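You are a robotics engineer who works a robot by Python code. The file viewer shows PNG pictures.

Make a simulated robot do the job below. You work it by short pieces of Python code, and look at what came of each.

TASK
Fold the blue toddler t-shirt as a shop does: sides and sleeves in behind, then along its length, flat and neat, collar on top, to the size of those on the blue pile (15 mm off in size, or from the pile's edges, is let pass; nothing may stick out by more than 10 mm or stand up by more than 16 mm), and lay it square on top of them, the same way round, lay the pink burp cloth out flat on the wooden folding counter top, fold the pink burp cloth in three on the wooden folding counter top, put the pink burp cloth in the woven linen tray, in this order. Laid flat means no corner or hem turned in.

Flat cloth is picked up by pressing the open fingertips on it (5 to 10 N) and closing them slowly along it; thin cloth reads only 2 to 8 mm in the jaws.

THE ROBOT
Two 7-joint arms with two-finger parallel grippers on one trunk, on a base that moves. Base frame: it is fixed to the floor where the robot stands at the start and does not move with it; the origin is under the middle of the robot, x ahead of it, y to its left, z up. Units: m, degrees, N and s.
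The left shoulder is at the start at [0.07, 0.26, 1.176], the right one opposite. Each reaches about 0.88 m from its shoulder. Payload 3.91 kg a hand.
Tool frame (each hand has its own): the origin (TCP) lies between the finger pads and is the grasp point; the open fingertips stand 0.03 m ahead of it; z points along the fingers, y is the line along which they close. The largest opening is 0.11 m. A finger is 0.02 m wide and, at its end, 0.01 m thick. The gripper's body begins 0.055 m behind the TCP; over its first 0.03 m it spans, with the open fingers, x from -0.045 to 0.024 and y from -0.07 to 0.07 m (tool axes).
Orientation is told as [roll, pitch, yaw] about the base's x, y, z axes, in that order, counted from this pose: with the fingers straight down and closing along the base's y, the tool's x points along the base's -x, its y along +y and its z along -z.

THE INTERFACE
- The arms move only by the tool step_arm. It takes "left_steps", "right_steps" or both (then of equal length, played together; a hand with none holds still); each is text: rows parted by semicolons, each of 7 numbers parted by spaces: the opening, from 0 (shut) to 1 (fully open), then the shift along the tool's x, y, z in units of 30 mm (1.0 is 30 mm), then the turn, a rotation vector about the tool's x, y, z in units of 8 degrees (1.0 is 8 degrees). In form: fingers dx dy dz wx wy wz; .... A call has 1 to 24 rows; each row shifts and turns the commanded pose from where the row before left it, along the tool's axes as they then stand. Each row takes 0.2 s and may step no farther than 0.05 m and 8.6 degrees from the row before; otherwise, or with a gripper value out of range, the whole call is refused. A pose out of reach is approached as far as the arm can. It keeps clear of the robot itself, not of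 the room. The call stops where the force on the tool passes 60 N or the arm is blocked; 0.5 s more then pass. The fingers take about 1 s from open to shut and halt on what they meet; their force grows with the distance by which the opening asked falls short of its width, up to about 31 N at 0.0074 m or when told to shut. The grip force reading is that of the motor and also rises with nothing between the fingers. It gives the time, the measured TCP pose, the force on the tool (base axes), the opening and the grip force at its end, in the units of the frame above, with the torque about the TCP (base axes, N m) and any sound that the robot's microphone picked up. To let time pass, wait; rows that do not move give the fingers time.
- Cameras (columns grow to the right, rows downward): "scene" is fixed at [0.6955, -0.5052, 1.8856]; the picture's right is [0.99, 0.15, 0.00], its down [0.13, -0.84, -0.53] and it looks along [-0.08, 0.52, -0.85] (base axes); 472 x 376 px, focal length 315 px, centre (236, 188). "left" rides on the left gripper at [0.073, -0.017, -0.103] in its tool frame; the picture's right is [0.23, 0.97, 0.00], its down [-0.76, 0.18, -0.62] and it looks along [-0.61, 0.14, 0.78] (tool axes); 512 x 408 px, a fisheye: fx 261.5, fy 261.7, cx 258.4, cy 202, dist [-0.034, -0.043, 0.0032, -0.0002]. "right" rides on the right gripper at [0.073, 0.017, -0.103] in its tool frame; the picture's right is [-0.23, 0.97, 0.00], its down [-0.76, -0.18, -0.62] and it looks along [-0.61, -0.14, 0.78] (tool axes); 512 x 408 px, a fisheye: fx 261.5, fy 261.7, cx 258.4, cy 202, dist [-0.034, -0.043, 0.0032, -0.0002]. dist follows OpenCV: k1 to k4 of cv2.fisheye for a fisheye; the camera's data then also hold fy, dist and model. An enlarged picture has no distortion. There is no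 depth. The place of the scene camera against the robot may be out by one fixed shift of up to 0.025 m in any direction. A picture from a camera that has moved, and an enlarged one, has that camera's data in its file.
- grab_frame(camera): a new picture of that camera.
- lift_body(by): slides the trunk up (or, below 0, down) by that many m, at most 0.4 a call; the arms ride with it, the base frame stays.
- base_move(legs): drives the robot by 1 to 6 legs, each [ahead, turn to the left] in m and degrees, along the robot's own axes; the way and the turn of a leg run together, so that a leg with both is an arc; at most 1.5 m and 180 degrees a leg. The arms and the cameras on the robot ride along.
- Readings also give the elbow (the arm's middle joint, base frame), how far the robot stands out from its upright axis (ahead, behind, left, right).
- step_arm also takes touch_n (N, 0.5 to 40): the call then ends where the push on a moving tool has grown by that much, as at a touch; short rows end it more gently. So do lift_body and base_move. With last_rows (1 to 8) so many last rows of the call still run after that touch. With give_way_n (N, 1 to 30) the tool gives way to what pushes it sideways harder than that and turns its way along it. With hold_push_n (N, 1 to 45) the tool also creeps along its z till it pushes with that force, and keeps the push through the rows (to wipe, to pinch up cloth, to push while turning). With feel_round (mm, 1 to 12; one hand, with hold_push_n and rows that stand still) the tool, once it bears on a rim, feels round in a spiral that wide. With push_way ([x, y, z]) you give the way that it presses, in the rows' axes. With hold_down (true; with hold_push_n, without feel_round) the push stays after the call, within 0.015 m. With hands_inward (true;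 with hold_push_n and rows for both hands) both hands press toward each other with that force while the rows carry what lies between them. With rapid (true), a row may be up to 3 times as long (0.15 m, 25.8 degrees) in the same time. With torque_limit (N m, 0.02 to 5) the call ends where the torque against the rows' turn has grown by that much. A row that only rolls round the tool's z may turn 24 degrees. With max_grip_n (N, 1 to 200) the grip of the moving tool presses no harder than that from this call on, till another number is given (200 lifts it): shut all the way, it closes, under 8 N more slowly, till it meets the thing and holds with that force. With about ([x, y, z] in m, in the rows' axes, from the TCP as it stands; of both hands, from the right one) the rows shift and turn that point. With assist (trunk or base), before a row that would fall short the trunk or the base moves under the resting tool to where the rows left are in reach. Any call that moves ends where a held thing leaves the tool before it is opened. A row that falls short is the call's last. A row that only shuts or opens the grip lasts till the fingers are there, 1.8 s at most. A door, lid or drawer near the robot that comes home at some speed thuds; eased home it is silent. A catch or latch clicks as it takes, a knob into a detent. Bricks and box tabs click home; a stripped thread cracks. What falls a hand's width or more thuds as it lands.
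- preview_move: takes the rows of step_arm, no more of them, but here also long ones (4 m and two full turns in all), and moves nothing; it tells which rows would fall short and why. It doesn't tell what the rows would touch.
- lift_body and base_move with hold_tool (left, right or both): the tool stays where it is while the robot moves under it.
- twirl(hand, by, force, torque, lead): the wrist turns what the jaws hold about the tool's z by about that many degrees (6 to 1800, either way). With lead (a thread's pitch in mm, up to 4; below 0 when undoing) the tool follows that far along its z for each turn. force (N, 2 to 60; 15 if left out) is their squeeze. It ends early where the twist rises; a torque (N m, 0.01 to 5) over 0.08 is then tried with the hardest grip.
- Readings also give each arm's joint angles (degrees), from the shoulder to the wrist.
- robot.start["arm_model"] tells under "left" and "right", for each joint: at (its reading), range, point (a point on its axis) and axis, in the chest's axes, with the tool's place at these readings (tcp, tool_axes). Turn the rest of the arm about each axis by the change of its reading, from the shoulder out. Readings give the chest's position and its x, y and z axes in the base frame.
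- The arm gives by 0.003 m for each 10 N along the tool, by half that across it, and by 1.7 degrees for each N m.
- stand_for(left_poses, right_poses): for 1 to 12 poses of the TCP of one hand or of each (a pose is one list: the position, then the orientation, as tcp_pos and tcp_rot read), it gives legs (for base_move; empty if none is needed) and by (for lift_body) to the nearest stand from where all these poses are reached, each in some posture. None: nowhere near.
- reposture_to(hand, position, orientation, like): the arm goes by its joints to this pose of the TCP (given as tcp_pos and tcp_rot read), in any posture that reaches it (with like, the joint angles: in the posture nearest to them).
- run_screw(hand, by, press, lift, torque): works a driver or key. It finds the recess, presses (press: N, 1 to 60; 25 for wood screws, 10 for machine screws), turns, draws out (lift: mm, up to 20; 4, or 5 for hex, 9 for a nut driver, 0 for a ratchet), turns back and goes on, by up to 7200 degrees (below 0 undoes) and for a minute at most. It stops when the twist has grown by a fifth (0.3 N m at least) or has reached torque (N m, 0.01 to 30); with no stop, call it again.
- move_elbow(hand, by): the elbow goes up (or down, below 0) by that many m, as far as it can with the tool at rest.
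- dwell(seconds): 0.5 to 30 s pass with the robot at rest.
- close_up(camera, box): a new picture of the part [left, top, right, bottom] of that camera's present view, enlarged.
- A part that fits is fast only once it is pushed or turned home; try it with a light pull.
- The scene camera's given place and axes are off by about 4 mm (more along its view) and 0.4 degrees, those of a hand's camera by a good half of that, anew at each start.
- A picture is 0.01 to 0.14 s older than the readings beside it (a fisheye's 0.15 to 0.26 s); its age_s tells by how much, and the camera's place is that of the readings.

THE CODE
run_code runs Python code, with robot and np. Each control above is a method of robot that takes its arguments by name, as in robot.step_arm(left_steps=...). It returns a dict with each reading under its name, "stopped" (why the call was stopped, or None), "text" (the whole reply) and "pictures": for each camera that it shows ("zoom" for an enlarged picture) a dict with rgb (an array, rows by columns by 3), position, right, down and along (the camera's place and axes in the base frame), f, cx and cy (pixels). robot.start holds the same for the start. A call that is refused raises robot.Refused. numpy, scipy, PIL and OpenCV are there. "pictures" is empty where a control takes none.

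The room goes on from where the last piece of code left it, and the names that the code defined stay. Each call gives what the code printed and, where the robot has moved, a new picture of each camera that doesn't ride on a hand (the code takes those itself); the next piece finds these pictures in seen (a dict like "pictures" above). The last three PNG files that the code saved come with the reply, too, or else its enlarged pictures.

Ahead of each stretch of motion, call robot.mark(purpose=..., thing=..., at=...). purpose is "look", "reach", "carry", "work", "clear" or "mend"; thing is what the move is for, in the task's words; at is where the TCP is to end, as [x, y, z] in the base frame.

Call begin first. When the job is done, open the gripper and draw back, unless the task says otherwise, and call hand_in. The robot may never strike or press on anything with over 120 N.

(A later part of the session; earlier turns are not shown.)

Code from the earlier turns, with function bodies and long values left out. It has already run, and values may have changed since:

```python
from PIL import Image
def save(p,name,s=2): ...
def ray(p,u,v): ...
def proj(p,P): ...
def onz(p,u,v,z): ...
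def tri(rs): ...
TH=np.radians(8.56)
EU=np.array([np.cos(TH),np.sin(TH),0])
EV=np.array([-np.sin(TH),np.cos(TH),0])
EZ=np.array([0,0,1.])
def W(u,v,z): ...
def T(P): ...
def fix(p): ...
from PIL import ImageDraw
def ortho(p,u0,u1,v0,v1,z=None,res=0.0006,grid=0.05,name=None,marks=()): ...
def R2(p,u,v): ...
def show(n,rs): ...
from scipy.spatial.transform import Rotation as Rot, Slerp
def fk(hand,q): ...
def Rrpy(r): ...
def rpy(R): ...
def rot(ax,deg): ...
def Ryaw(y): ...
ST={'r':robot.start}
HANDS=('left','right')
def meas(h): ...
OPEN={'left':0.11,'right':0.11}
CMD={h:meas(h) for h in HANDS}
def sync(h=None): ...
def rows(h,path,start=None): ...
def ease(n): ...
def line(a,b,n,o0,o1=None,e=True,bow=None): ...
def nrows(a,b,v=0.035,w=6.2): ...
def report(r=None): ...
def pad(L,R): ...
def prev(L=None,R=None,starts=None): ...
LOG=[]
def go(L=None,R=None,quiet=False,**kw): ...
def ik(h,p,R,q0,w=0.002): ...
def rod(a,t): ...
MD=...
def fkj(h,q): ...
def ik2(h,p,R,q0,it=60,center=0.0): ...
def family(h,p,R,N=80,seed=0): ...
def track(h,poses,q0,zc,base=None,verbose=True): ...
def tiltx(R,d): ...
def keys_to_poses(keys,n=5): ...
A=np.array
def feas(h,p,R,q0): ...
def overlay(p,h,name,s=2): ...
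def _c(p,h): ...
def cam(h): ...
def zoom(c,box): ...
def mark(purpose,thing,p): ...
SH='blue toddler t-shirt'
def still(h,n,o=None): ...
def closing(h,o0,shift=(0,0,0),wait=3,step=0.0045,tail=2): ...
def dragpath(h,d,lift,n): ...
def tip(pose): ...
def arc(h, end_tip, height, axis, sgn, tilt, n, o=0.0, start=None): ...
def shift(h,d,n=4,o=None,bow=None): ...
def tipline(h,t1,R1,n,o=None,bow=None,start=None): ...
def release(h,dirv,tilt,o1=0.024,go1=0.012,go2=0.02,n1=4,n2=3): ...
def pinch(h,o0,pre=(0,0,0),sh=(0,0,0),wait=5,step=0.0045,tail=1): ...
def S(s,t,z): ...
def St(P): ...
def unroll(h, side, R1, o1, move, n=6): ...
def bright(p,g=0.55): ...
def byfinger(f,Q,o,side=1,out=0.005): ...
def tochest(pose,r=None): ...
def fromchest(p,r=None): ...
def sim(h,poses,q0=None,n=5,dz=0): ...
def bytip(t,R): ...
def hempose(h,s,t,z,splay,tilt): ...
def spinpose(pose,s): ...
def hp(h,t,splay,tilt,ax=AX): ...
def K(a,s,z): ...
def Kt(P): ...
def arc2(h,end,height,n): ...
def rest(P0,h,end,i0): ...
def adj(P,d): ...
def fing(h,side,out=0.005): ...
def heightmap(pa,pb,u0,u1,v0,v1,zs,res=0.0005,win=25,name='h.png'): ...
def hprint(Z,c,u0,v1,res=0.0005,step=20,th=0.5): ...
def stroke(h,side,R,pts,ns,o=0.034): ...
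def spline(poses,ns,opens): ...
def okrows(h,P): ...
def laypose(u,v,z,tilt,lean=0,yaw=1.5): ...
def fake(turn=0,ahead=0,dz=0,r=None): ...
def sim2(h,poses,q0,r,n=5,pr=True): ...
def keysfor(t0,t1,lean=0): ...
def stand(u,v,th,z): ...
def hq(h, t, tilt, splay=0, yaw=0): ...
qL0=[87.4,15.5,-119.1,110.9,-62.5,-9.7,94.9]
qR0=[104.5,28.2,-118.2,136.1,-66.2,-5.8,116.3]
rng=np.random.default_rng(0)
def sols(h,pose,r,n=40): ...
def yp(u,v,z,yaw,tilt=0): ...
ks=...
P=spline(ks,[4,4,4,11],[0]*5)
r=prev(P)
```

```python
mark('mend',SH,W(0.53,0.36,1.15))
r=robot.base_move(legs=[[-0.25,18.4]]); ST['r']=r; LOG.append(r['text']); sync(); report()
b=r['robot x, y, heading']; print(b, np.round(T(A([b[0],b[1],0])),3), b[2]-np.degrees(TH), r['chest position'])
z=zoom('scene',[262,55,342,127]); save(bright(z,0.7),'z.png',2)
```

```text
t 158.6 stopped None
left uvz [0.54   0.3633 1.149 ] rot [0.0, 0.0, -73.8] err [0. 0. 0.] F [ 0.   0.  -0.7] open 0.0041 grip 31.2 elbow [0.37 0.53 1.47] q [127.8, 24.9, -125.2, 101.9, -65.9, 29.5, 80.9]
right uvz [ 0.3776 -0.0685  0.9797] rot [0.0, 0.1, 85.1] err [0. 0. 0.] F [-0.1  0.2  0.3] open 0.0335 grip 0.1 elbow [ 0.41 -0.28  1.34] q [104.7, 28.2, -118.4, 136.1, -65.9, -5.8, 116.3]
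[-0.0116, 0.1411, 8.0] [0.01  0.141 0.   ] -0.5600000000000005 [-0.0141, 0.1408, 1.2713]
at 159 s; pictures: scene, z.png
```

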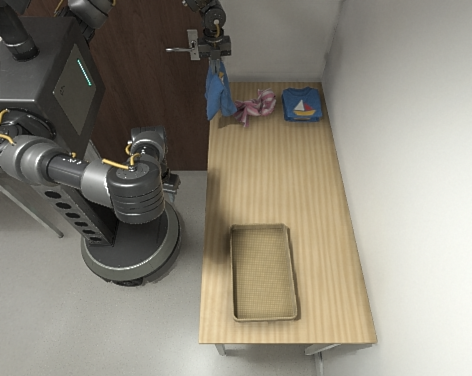

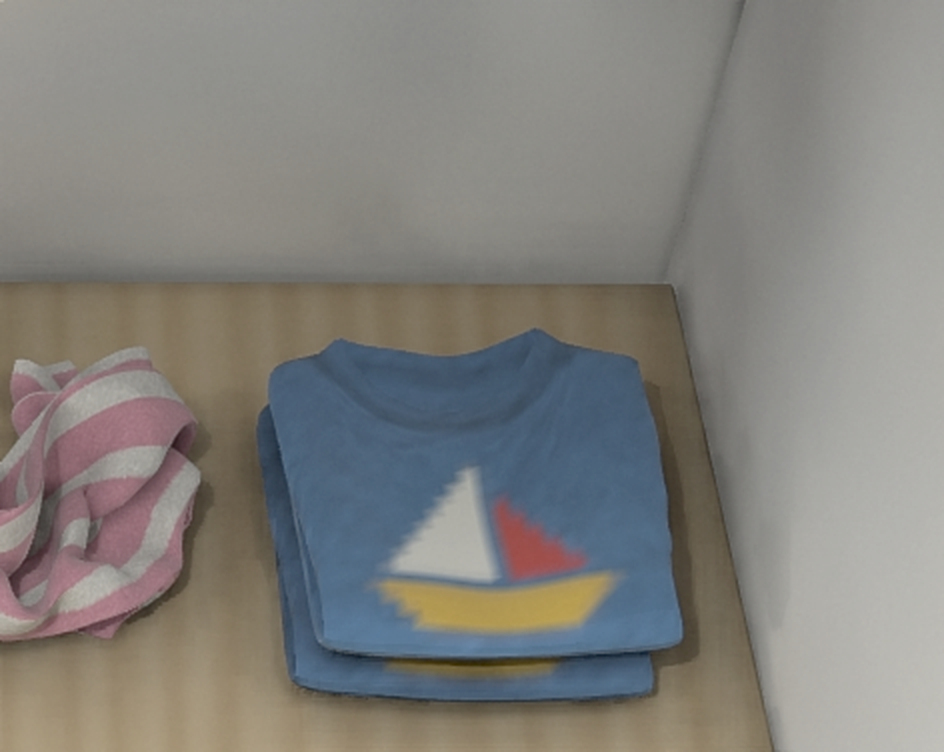

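```python
p0,R0_=CMD['left']; t0=tip((p0,R0_)); y0=-82.4
n=24
w=np.r_[0.45,0.85,np.ones(n-4),0.85,0.45]; cs=np.cumsum(w)/w.sum()
pos=spline([(t0,R0_),(W(0.62,0.20,1.10),R0_),(W(0.685,0.15,1.035),R0_)],[13,11],[0,0,0])
P=[]
for s_,(t,_,_) in zip(cs,pos):
    yaw=y0+(-270-y0)*s_
    R=rot(EV,-10*s_)@Ryaw(yaw)
    P.append((*bytip(t,R),0))
print(okrows('left',P)); r=prev(P)
if 'every row' in r['text'] and okrows('left',P)[1]<8.6:
    mark('mend',SH,P[-1][0]); go(P)
    z=zoom('scene',[190,95,300,195]); save(bright(z,0.7),'z.png',2)
    l=cam('left'); save(bright(l,0.7),'l.png',2)
```

```text
(np.float64(0.0174), np.float64(8.31))
every row is in reach
t 166.4 stopped None
left uvz [0.6793 0.1502 1.0654] rot [-10.3, 0.1, 98.5] err [-0.5  0.2  0.9] F [0.1 0.2 0.1] open 0.0041 grip 31.0 elbow [0.43 0.29 1.36] q [107.6, -12.4, -129.4, 49.6, -61.0, 31.0, -111.8]
right uvz [ 0.377  -0.0684  0.9799] rot [0.0, 0.1, 85.1] err [-0.6  0.1  0.2] F [-0.2  0.   0.2] open 0.0335 grip 0.0 elbow [ 0.41 -0.28  1.34] q [104.7, 28.2, -118.4, 136.0, -65.9, -5.8, 116.3]
at 167 s; pictures: scene, z.png, l.png
```

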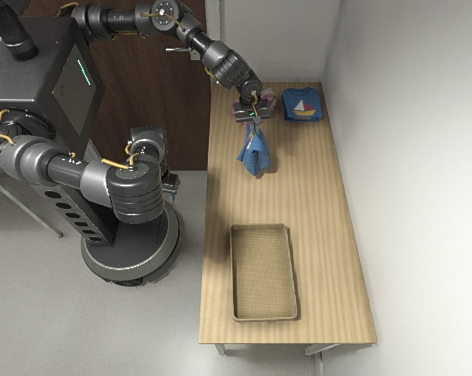

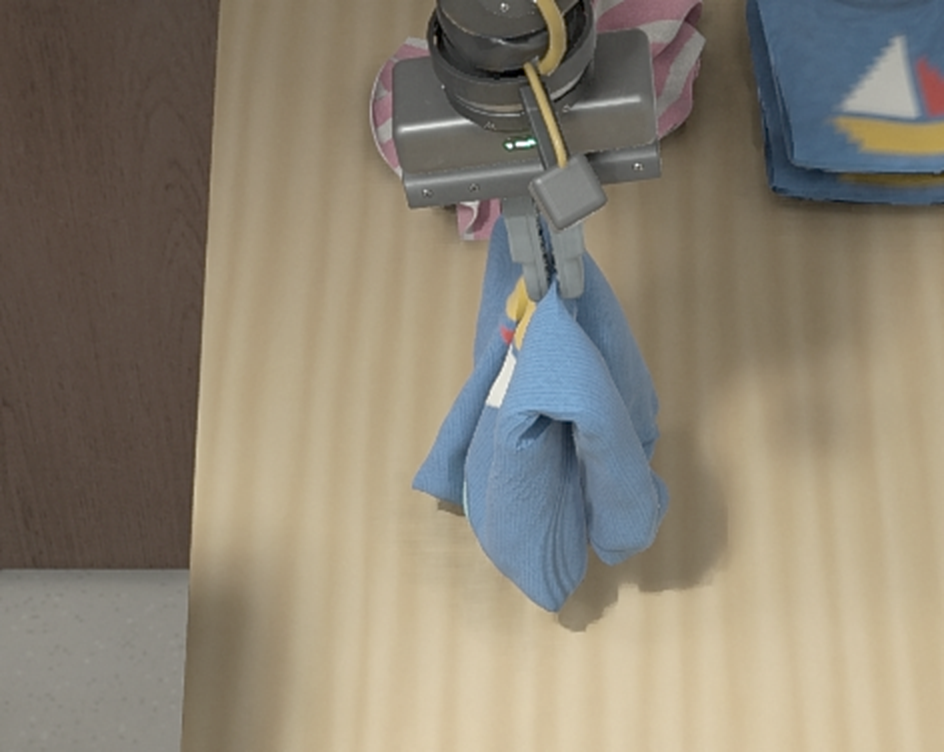

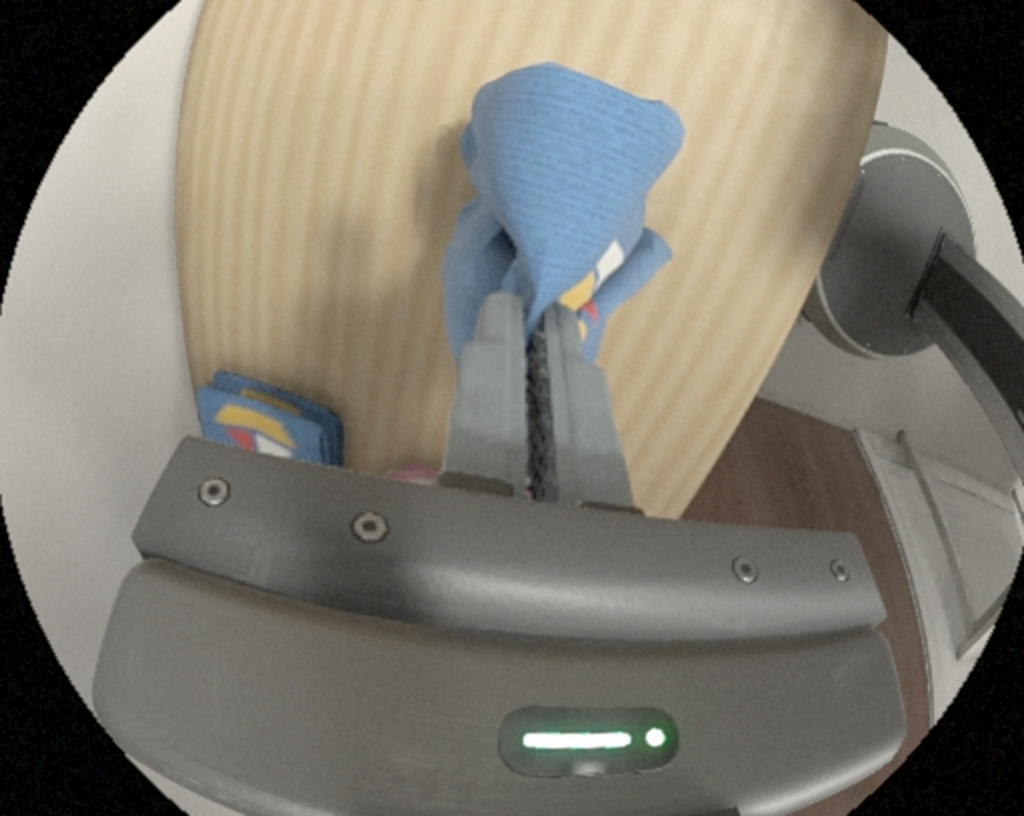

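```python
def fp(u,v,z,tilt,yaw=90): return bytip(W(u,v,z),rot(EV,-tilt)@Ryaw(yaw))
pts=[(0.660,1.025,10),(0.625,1.003,10),(0.595,0.975,9),(0.570,0.945,7),(0.548,0.915,5),(0.530,0.888,3),(0.517,0.868,1),(0.510,0.856,0),(0.507,0.851,0)]
P=[(*fp(u,0.15,z,t),0) for u,z,t in pts]
print(okrows('left',P)); r=prev(P)
if 'every row' in r['text'] and okrows('left',P)[0]<0.05:
    mark('mend',SH,P[-1][0]); go(P)
    z=zoom('scene',[190,115,290,205]); save(bright(z,0.7),'z.png',2)
    l=cam('left'); save(bright(l,0.7),'l.png',2)
```

```text
(np.float64(0.0413), np.float64(2.0))
every row is in reach
t 169.3 stopped None
left uvz [0.5069 0.1502 0.8821] rot [0.0, -0.1, 98.6] err [-0.1  0.2  1.1] F [0.  0.1 0.3] open 0.0041 grip 31.3 elbow [0.45 0.35 1.27] q [92.1, -3.8, -122.2, 83.8, -58.1, 5.4, -90.9]
right uvz [ 0.3769 -0.0684  0.98  ] rot [0.0, 0.1, 85.1] err [-0.7  0.1  0.3] F [-0.2 -0.1  0.4] open 0.0335 grip 0.0 elbow [ 0.41 -0.28  1.34] q [104.7, 28.2, -118.4, 136.0, -65.9, -5.8, 116.3]
at 169 s; pictures: scene, z.png, l.png
```

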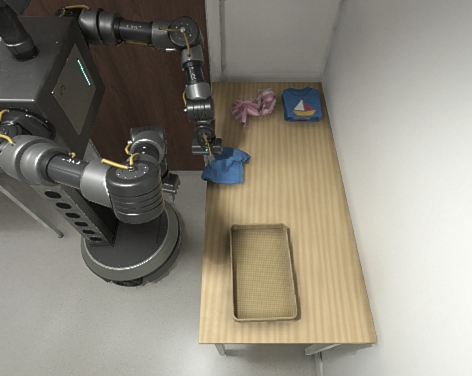

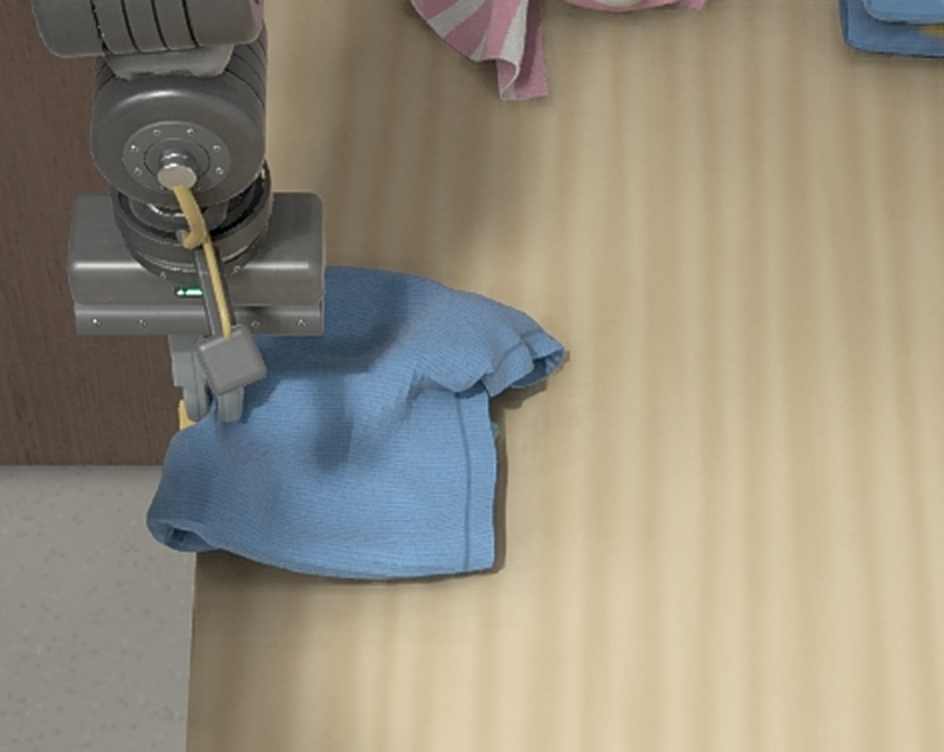

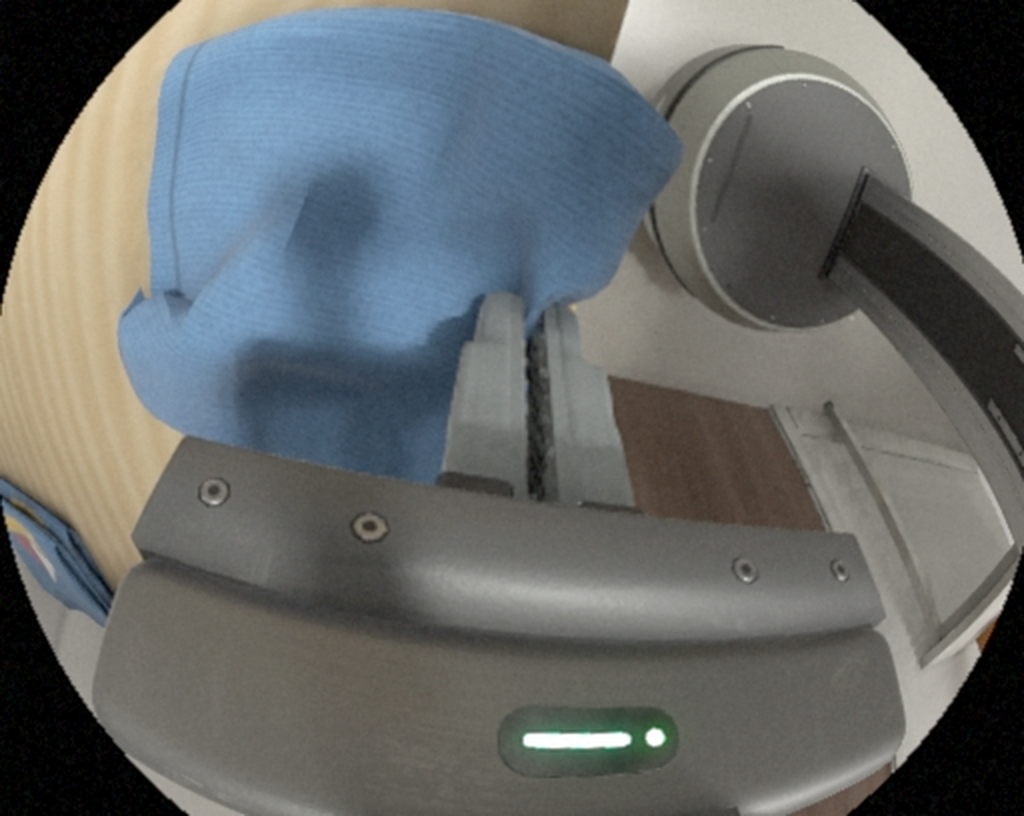

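```python
z=zoom('scene',[196,138,262,191]); save(bright(z,0.8),'z.png',2)
ortho(z,0.44,0.74,0.02,0.30,z=0.84,res=0.0004,grid=0.05,name='o.png')
r_=cam('right'); save(bright(r_,0.8),'r.png',2)
```

```text
at 169 s; pictures: z.png, o.png, r.png
```

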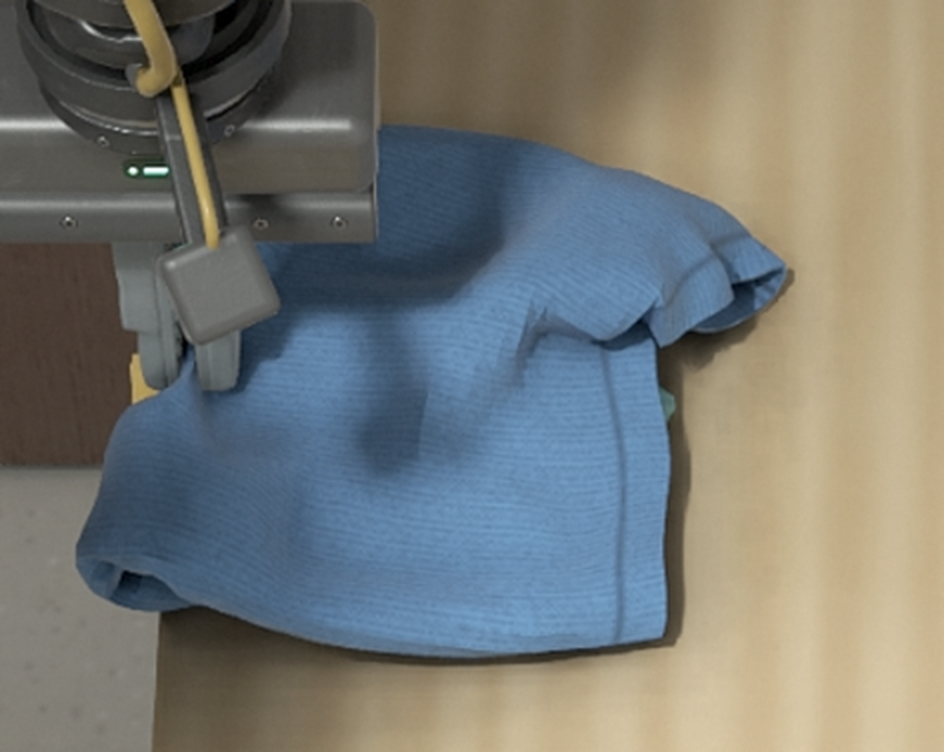

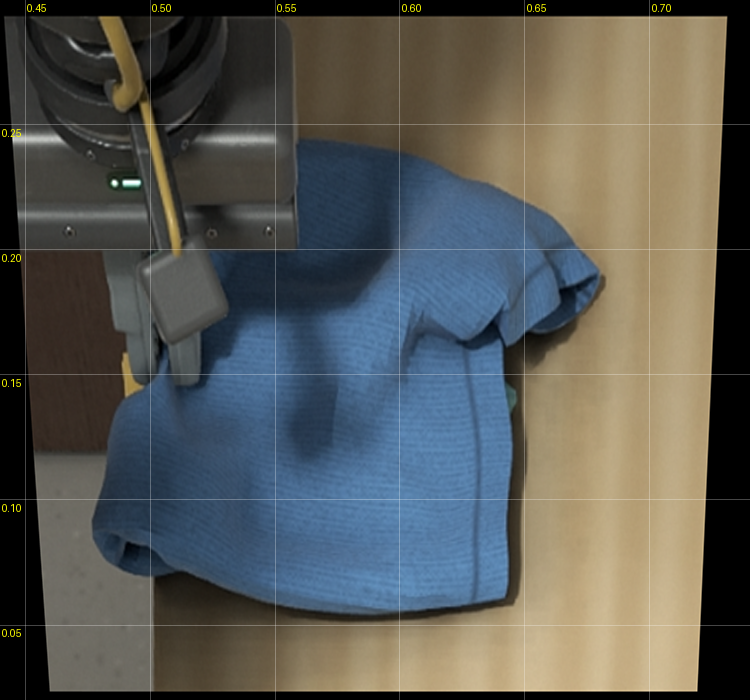

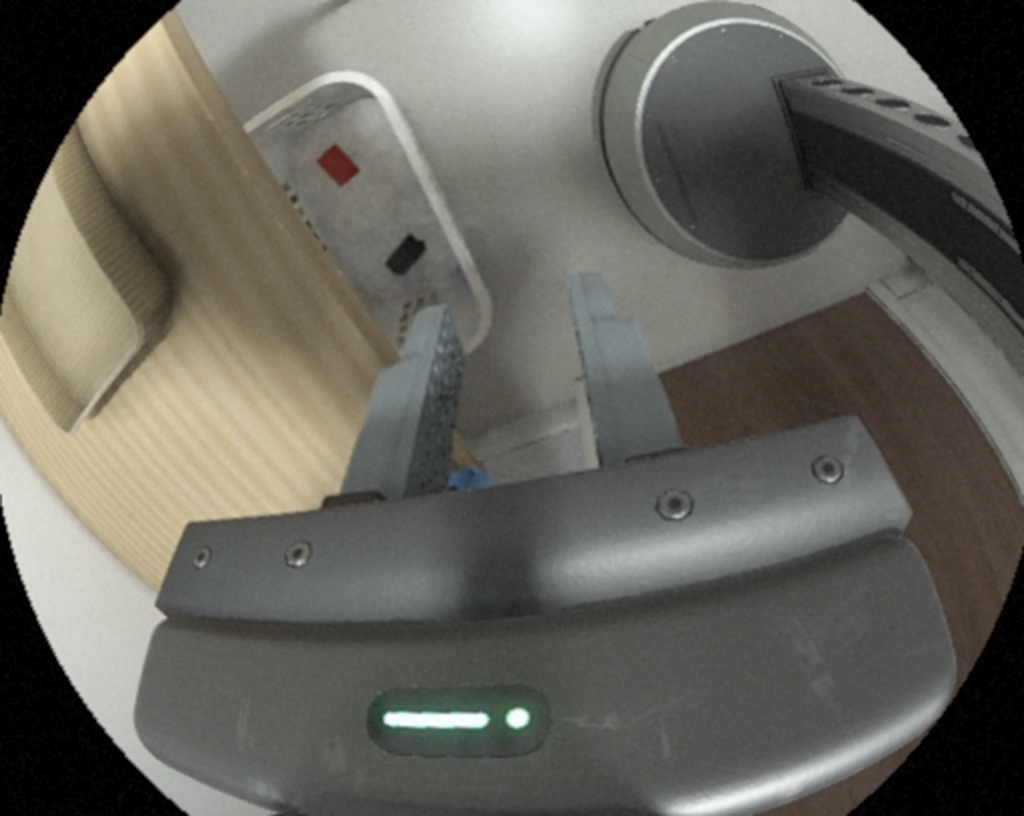

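```python
p0,R0_=CMD['left']
P1=[(p0,R0_,0.02),(p0+0.002*EZ,R0_,0.035),(p0+0.012*EZ,R0_,0.04),(p0+0.032*EZ,R0_,0.04)]
mark('clear',SH,P1[-1][0]); go(P1,quiet=True)
z=zoom('scene',[196,138,262,191]); save(bright(z,0.8),'z.png',2)
l=cam('left'); save(bright(l,0.8),'l.png',2); report()
```

```text
t 171.1 stopped None
left uvz [0.5069 0.15   0.9138] rot [0.0, -0.1, 98.6] err [-0.1  0.   0.8] F [ 0.1  0.2 -0.1] open 0.04 grip 0.0 elbow [0.45 0.35 1.29] q [95.5, -2.9, -120.1, 86.8, -60.0, 7.1, -89.3]
right uvz [ 0.3769 -0.0684  0.9799] rot [0.0, 0.1, 85.1] err [-0.7  0.1  0.2] F [-0.4  0.2  0.4] open 0.0335 grip 0.1 elbow [ 0.41 -0.28  1.34] q [104.7, 28.2, -118.4, 136.0, -65.9, -5.8, 116.3]
at 171 s; pictures: scene, z.png, l.png
```

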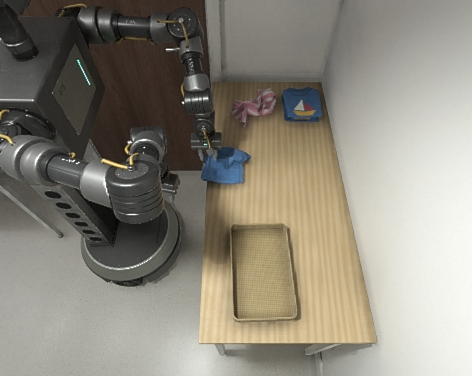

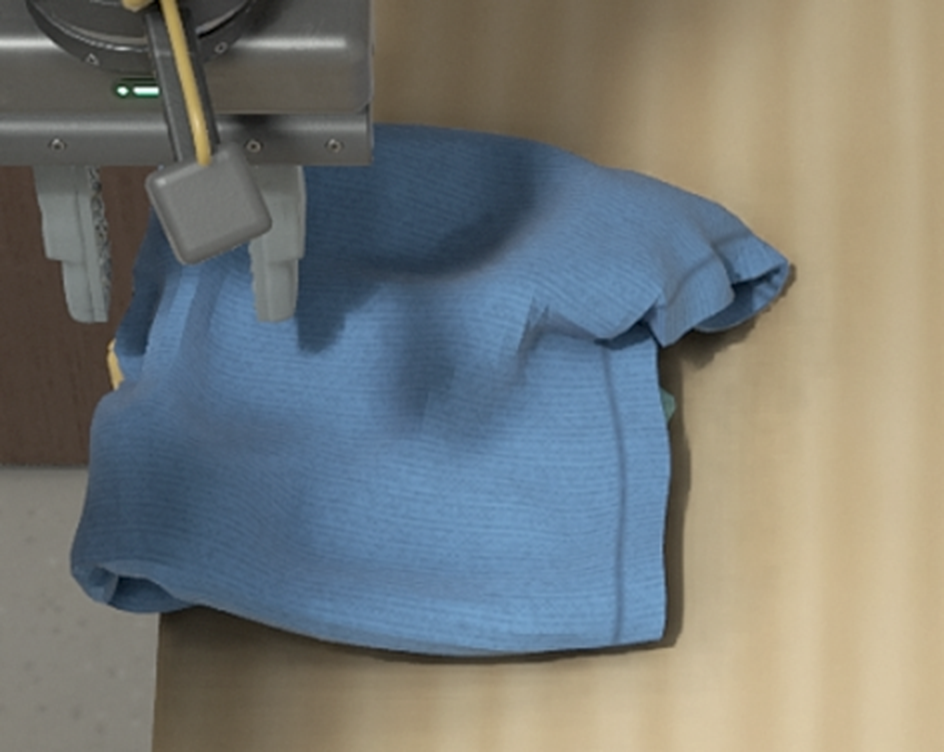

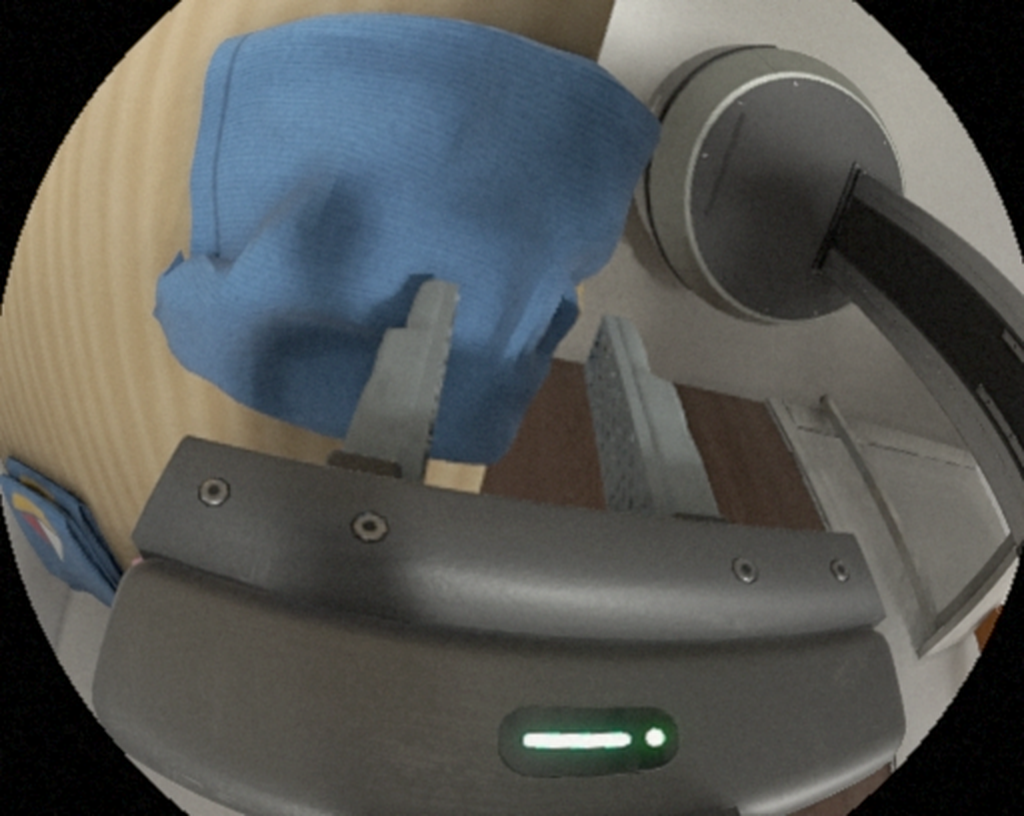

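```python
show('hemR',[R2(z,665,637),R2(l,219,44)])
show('hemLtip',[R2(z,788,262),R2(l,158,305)])
show('pleat',[R2(z,665,345),R2(l,180,255)])
show('hemline at pleat',[R2(z,612,348),R2(l,215,258)])
show('foldR',[R2(z,72,555),R2(l,660,125)])
show('yellow',[R2(z,112,365),R2(l,581,300)])
for zz in (0.83,0.85):
    o,d=R2(l,500,462); print('foldL',zz,np.round(T(o+d*(zz-o[2])/d[2]),3))
    o,d=R2(l,330,433); print('sideL',zz,np.round(T(o+d*(zz-o[2])/d[2]),3))
    o,d=R2(l,200,380); print('sideL2',zz,np.round(T(o+d*(zz-o[2])/d[2]),3))
    o,d=R2(l,400,14); print('sideR',zz,np.round(T(o+d*(zz-o[2])/d[2]),3))
```

```text
hemR [0.6442 0.0719 0.8257] [0.0018 0.0018]
hemLtip [0.6813 0.2054 0.8216] [0.0012 0.0012]
pleat [0.6442 0.1604 0.8455] [0.0018 0.0018]
hemline at pleat [0.6289 0.1631 0.84  ] [0.0017 0.0017]
foldR [0.4766 0.0839 0.847 ] [0.0001 0.0001]
yellow [0.4821 0.1575 0.8373] [0.0009 0.0009]
foldL 0.83 [0.492 0.256 0.83 ]
sideL 0.83 [0.579 0.257 0.83 ]
sideL2 0.83 [0.653 0.24  0.83 ]
sideR 0.83 [0.569 0.063 0.83 ]
foldL 0.85 [0.496 0.236 0.85 ]
sideL 0.85 [0.573 0.238 0.85 ]
sideL2 0.85 [0.639 0.222 0.85 ]
sideR 0.85 [0.564 0.064 0.85 ]
at 171 s; pictures: none, as the robot has not moved
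```

```python
def yawpath(h,tips,ns,y0,y1,Rend,o1,n=None):
    # tip spline with a long yaw (counter frame) blended into the end lean
    p0,R0_=CMD[h]; pos=spline([(tip((p0,R0_)),R0_)]+[(t,R0_) for t in tips],ns,[0]*(len(tips)+1)); n=len(pos)
    w0=Rot.from_matrix(R0_@Ryaw(y0).T).as_rotvec(); w1=Rot.from_matrix(Rend@Ryaw(y1).T).as_rotvec(); out=[]
    for s_,(t,_,_) in zip(ease(n),pos):
        R=Rot.from_rotvec(w0*(1-s_)+w1*s_).as_matrix()@Ryaw(y0+(y1-y0)*s_)
        out.append((*bytip(t,R),OPEN[h]+(o1-OPEN[h])*s_))
    return out
eL=hq('left',(0.665,0.207,0.865),12,6); eR=hq('right',(0.632,0.086,0.865),12,6)
PL_=yawpath('left',[W(0.58,0.21,0.92),tip(eL)],[8,8],-270,-90,eL[1],0.0)
PR_=spline([CMD['right'],hq('right',(0.53,0.0,0.93),6,3),eR],[8,8],[0.0335,0.015,0])
print(okrows('left',PL_),okrows('right',PR_)); r=prev(PL_,PR_)
if 'every row' in r['text']:
    mark('mend',SH,eL[0]); go(PL_,PR_,rapid=True)
    l=cam('left'); r_=cam('right'); save(bright(l,0.8),'l.png',2); save(bright(r_,0.8),'r.png',2)
```

```text
(np.float64(0.0158), np.float64(14.84)) (np.float64(0.0248), np.float64(1.9))
every row is in reach
t 174.7 stopped None
left uvz [0.6585 0.2094 0.8948] rot [12.3, -6.0, -82.9] err [-0.3 -0.7  0.6] F [0.  0.  0.7] open 0.0 grip 23.9 elbow [0.45 0.41 1.2 ] q [78.9, 6.6, -93.3, 57.4, -67.4, -12.1, 48.2]
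right uvz [0.6247 0.0828 0.8942] rot [-11.9, -5.8, 99.7] err [-1.1 -0.   0. ] F [-0.1 -0.2  0.1] open 0.0 grip 24.6 elbow [ 0.45 -0.12  1.26] q [90.4, 3.4, -120.1, 71.4, -51.8, 0.5, 70.1]
at 175 s; pictures: scene, l.png, r.png
```

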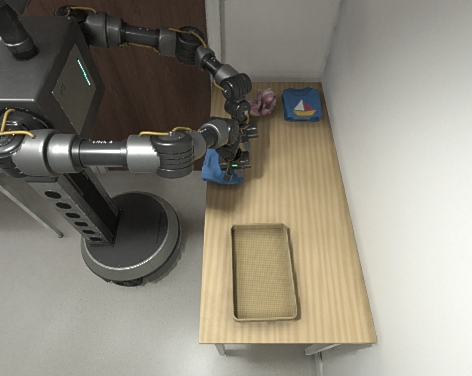

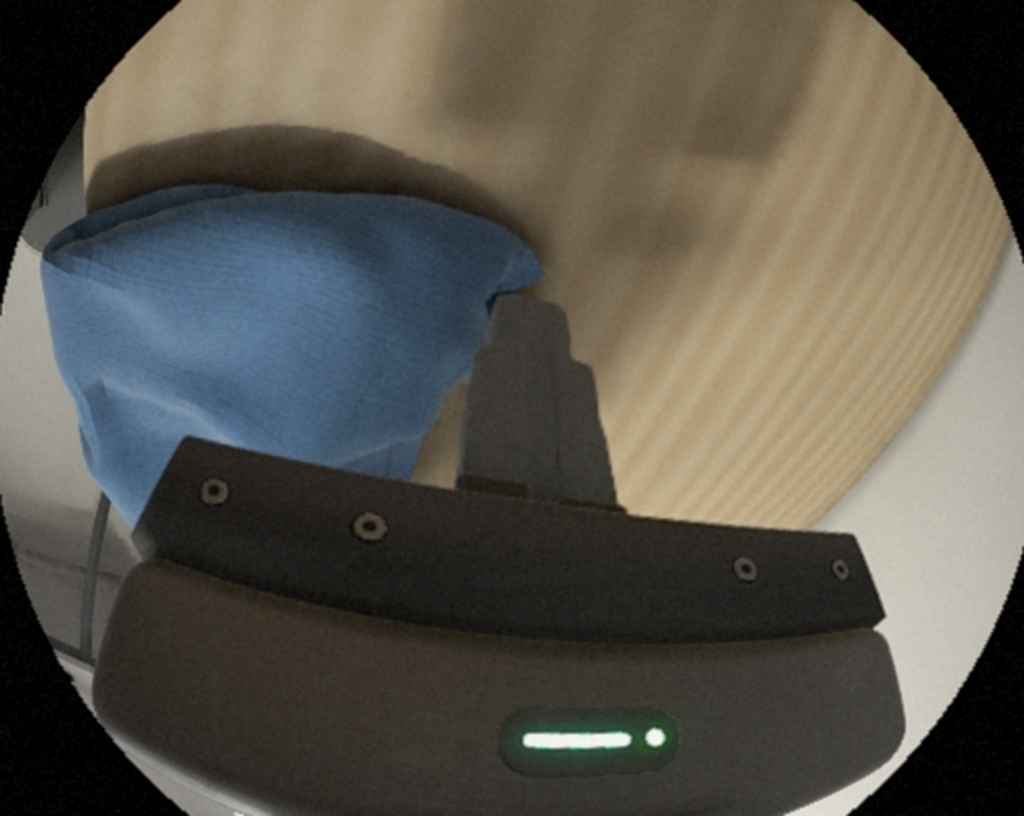

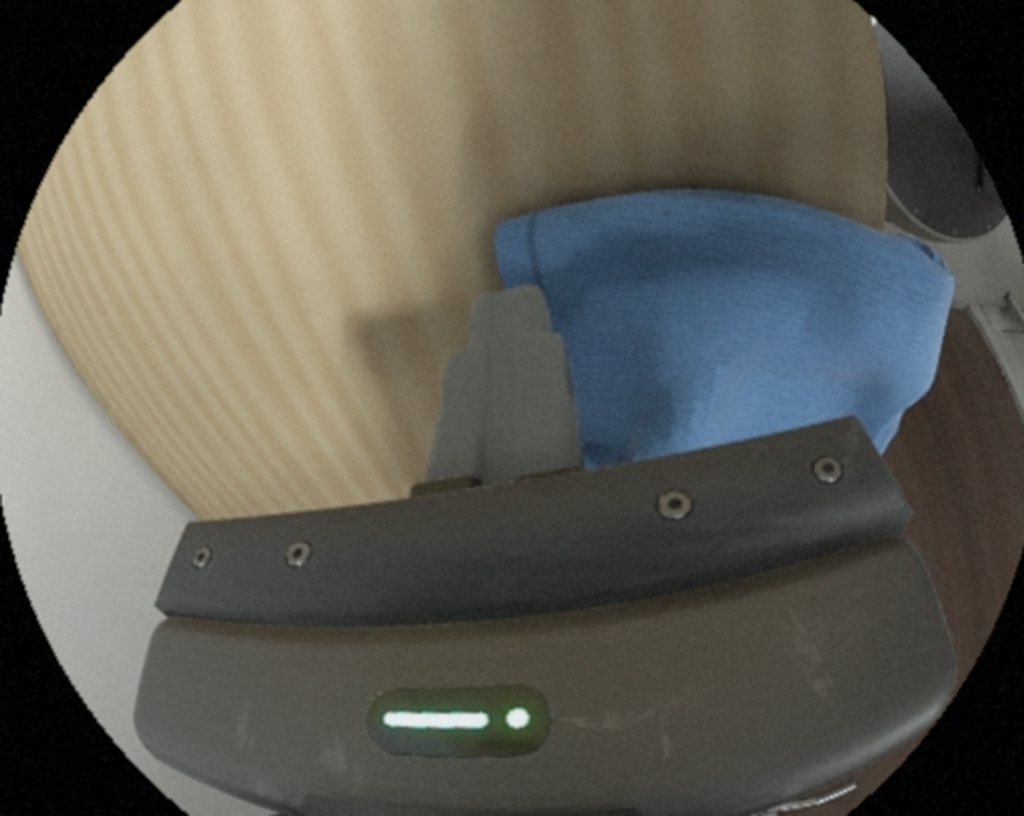

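```python
zl=zoom('left',[190,80,310,200]); 
I=Image.fromarray(bright(zl,0.6)).resize((1024,1024),Image.LANCZOS); d=ImageDraw.Draw(I)
for P_,c in((W(0.665,0.207,0.825),'red'),(W(0.665,0.207,0.84),'yellow'),(W(0.6813,0.2054,0.8216),'lime'),(W(0.6442,0.1604,0.8455),'white')):
    x,y=proj(zl,A([P_]))[0]*2; d.ellipse([x-6,y-6,x+6,y+6],outline=c,width=2)
I.save('zl.png')
for n,(x,y) in dict(tip=(543,268),s1=(500,228),s2=(420,201),s3=(300,192),foldL=(43,258)).items():
    o,dd=R2(l,x,y); print(n,[np.round(T(o+dd*(zz-o[2])/dd[2]),3).tolist() for zz in (0.823,0.84,0.855)])
```

```text
tip [[0.682, 0.202, 0.823], [0.675, 0.212, 0.84], [0.669, 0.221, 0.855]]
s1 [[0.662, 0.217, 0.823], [0.658, 0.225, 0.84], [0.654, 0.232, 0.855]]
s2 [[0.634, 0.224, 0.823], [0.632, 0.231, 0.84], [0.631, 0.238, 0.855]]
s3 [[0.594, 0.225, 0.823], [0.597, 0.233, 0.84], [0.599, 0.239, 0.855]]
foldL [[0.469, 0.209, 0.823], [0.485, 0.218, 0.84], [0.499, 0.226, 0.855]]
at 175 s; pictures: zl.png
```

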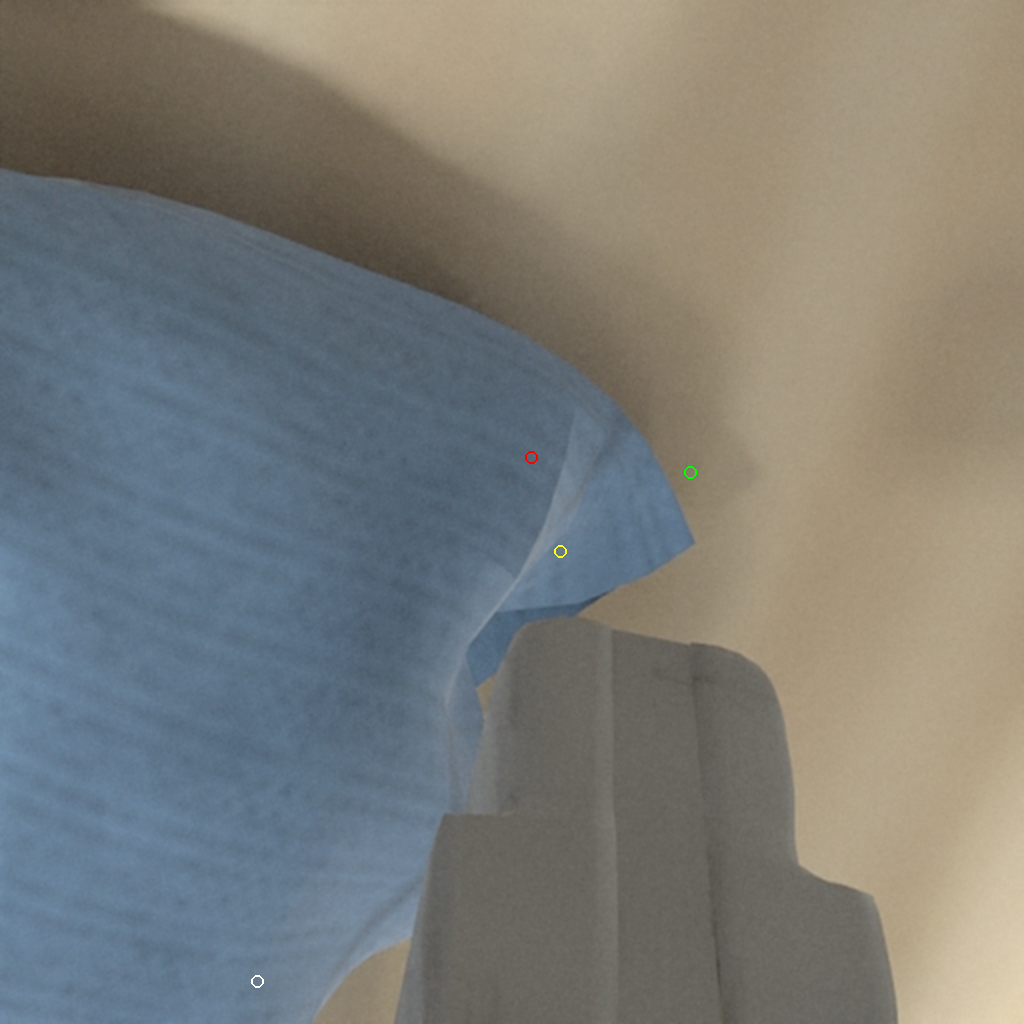

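```python
a=hq('left',(0.665,0.205,0.835),12,6); b=hq('right',(0.632,0.086,0.835),12,6)
mark('mend',SH,a[0]+W(-0.016,0.033,0))
go(line(CMD['left'],a,4,0),line(CMD['right'],b,4,0),quiet=True)
PL_=still('left',4)+shift('left',W(-0.015,0.033,0),8); PR_=still('right',12)
go(PL_,PR_,hold_push_n=3); sync()
l=cam('left'); r_=cam('right'); save(bright(l,0.8),'l.png',2); save(bright(r_,0.8),'r.png',2)
z=zoom('scene',[196,138,262,191]); save(bright(z,0.8),'z.png',2)
```

```text
t 178.8 stopped None
left uvz [0.6452 0.2401 0.8559] rot [12.4, -6.0, -83.0] err [ 1.4 -1.  -8.3] F [-0.1  0.1  0.8] open 0.0 grip 23.8 elbow [0.44 0.44 1.17] q [75.0, 11.4, -93.9, 61.7, -63.8, -14.8, 46.5]
right uvz [0.6264 0.0838 0.8584] rot [-12.1, -5.8, 99.7] err [ 0.7  0.9 -5.8] F [-0.6 -0.   1.7] open 0.0 grip 24.3 elbow [ 0.45 -0.11  1.23] q [86.2, 2.1, -121.3, 66.7, -49.4, -0.5, 67.6]
at 179 s; pictures: scene, l.png, r.png, z.png
```

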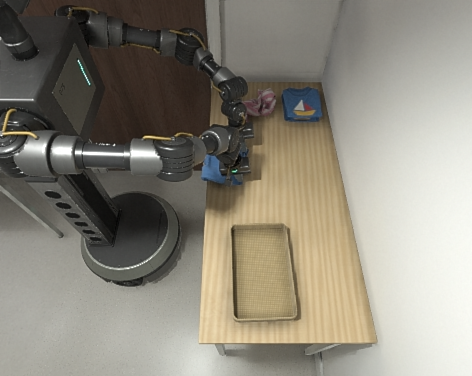

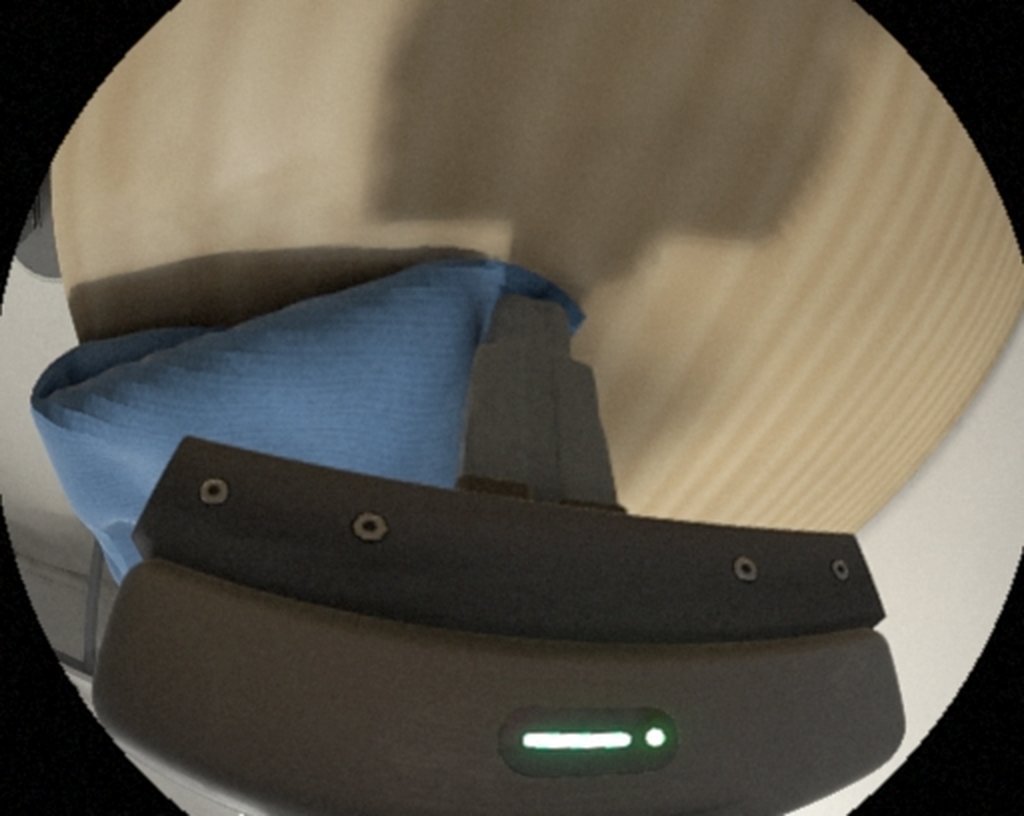

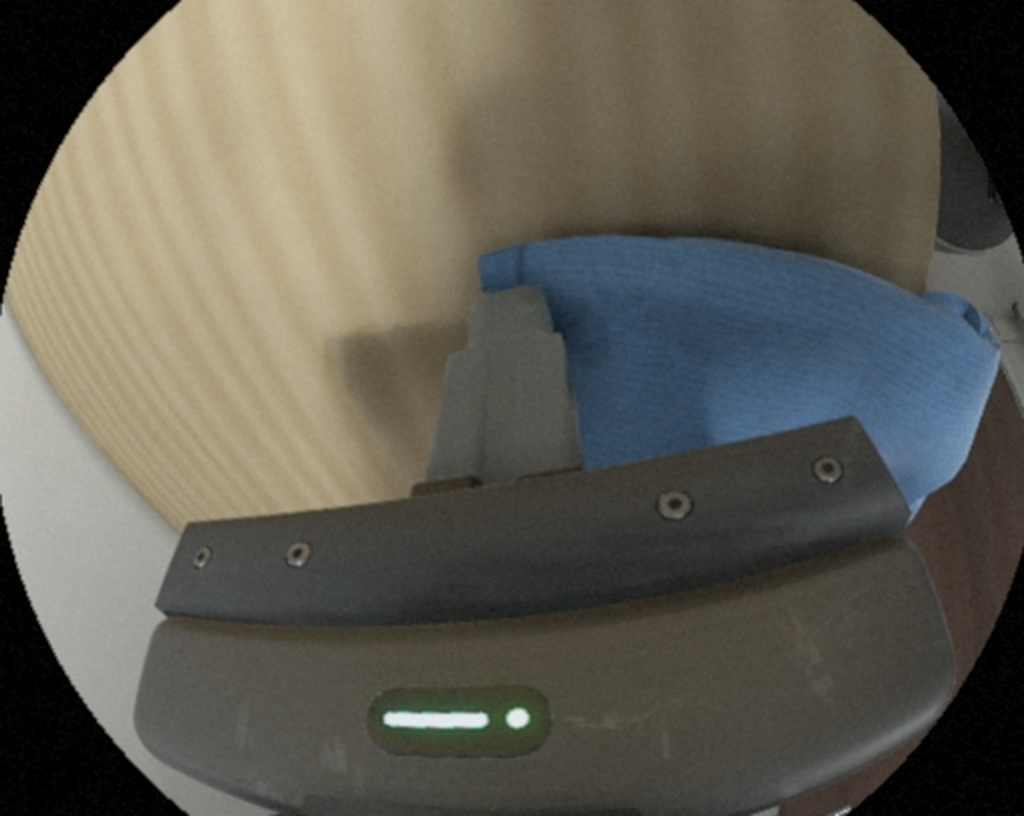

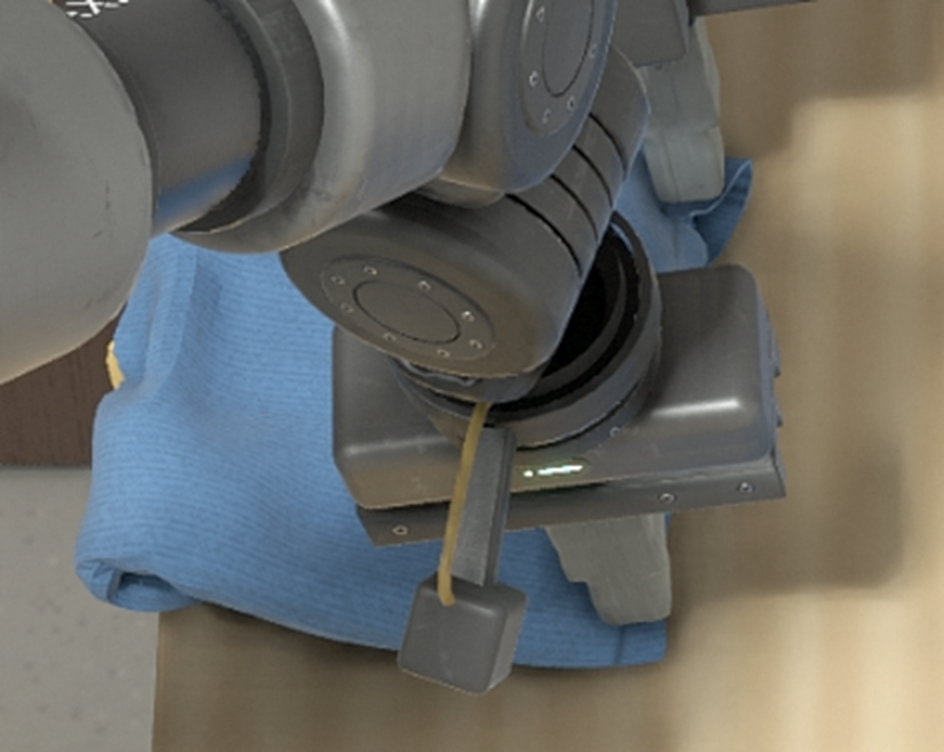

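```python
for h in HANDS: CMD[h]=(CMD[h][0]-0.0005*EZ,CMD[h][1])
def mk(h,v,tl,sp):
    t0=T(tip(CMD[h]))
    return spline([CMD[h],hq(h,(t0[0]-0.008,t0[1],0.868),14,6),hq(h,(0.555,(t0[1]+v)/2,0.915),30,sp),hq(h,(0.470,v,0.885),tl,sp)],[3,5,6],[0,0,0.035,0.07])
for tl in (60,55,50):
    PL_=mk('left',0.217,tl,6); PR_=mk('right',0.092,tl,6)
    ex=lambda h,P,v: P+line(P[-1][:2],hq(h,(0.505,v,0.838),tl,6),4,0.07)
    print(tl,okrows('left',PL_)); r=prev(ex('left',PL_,0.217),ex('right',PR_,0.092))
```

```text
60 (np.float64(0.0255), np.float64(5.0))
left hand would fall short: row 11, 12, 13, 14 (row 11: the arm would meet the other arm; short by 0.007 m and 2.0 degrees; another posture of the arm reaches the last pose; with assist the robot looks for a place from which the rows are in reach)
right hand would fall short: row 13, 14 (row 13: joint 2, 3, 5 at its end (1 is at the shoulder); short by 0.016 m and 5.0 degrees; another posture of the arm reaches the last pose; with assist the robot looks for a place from which the rows are in reach)
55 (np.float64(0.0255), np.float64(4.17))
left hand would fall short: row 12, 13, 14 (row 12: the arm would meet the other arm; short by 0.019 m and 4.0 degrees; another posture of the arm reaches the last pose; with assist the robot looks for a place from which the rows are in reach)
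right hand would fall short: row 13, 14 (row 13: joint 2, 3, 5 at its end (1 is at the shoulder); short by 0.007 m and 2.0 degrees; another posture of the arm reaches the last pose; with assist the robot looks for a place from which the rows are in reach)
50 (np.float64(0.0255), np.float64(3.33))
left hand would fall short: row 12, 13, 14 (row 12: the arm would meet the other arm; short by 0.012 m and 2.0 degrees; another posture of the arm reaches the last pose; with assist the robot looks for a place from which the rows are in reach)
right hand would fall short: row 14 (row 14: joint 2, 3, 5 at its end (1 is at the shoulder); short by 0.007 m and 2.0 degrees; another posture of the arm reaches the last pose; with assist the robot looks for a place from which the rows are in reach)
at 179 s; pictures: scene
```

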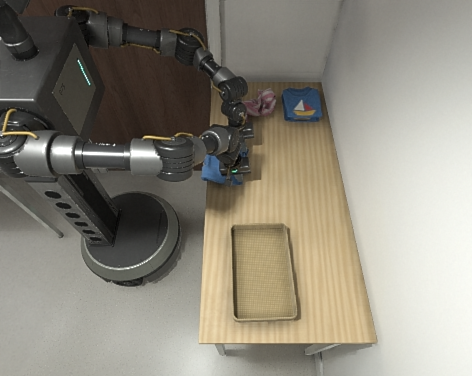

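```python
def short(r): 
    t=r['text']; return 'OK' if 'every row' in t else ' || '.join(x[:130] for x in t.split('\n'))
def pv(L=None,R=None):
    L,R=pad(L,R); kw={}
    if L: kw['left_steps']=rows('left',L)
    if R: kw['right_steps']=rows('right',R)
    return short(robot.preview_move(**kw))
for tl in (65,55,45):
  for sp in (12,20,30):
    PL_=mk('left',0.217,tl,sp); PR_=mk('right',0.092,tl,sp)
    ex=lambda h,P,v: P+line(P[-1][:2],hq(h,(0.505,v,0.838),tl,sp),4,0.07)
    print(tl,sp,pv(ex('left',PL_,0.217),ex('right',PR_,0.092)))
```

```text
65 12 left hand would fall short: row 12, 13, 14 (row 12: joint 5 at its end (1 is at the shoulder); short by 0.015 m and 4.0 degrees; a || right hand would fall short: row 12, 13, 14 (row 12: joint 3, 5 at its end (1 is at the shoulder); short by 0.005 m and 2.0 degree
65 20 OK
65 30 OK
55 12 left hand would fall short: row 13, 14 (row 13: the arm would meet the other arm; short by 0.011 m and 3.0 degrees; another postur || right hand would fall short: row 13, 14 (row 13: joint 3, 5 at its end (1 is at the shoulder); short by 0.004 m and 1.0 degrees; a
55 20 OK
55 30 OK
45 12 OK
45 20 OK
45 30 OK
at 179 s; pictures: scene
```

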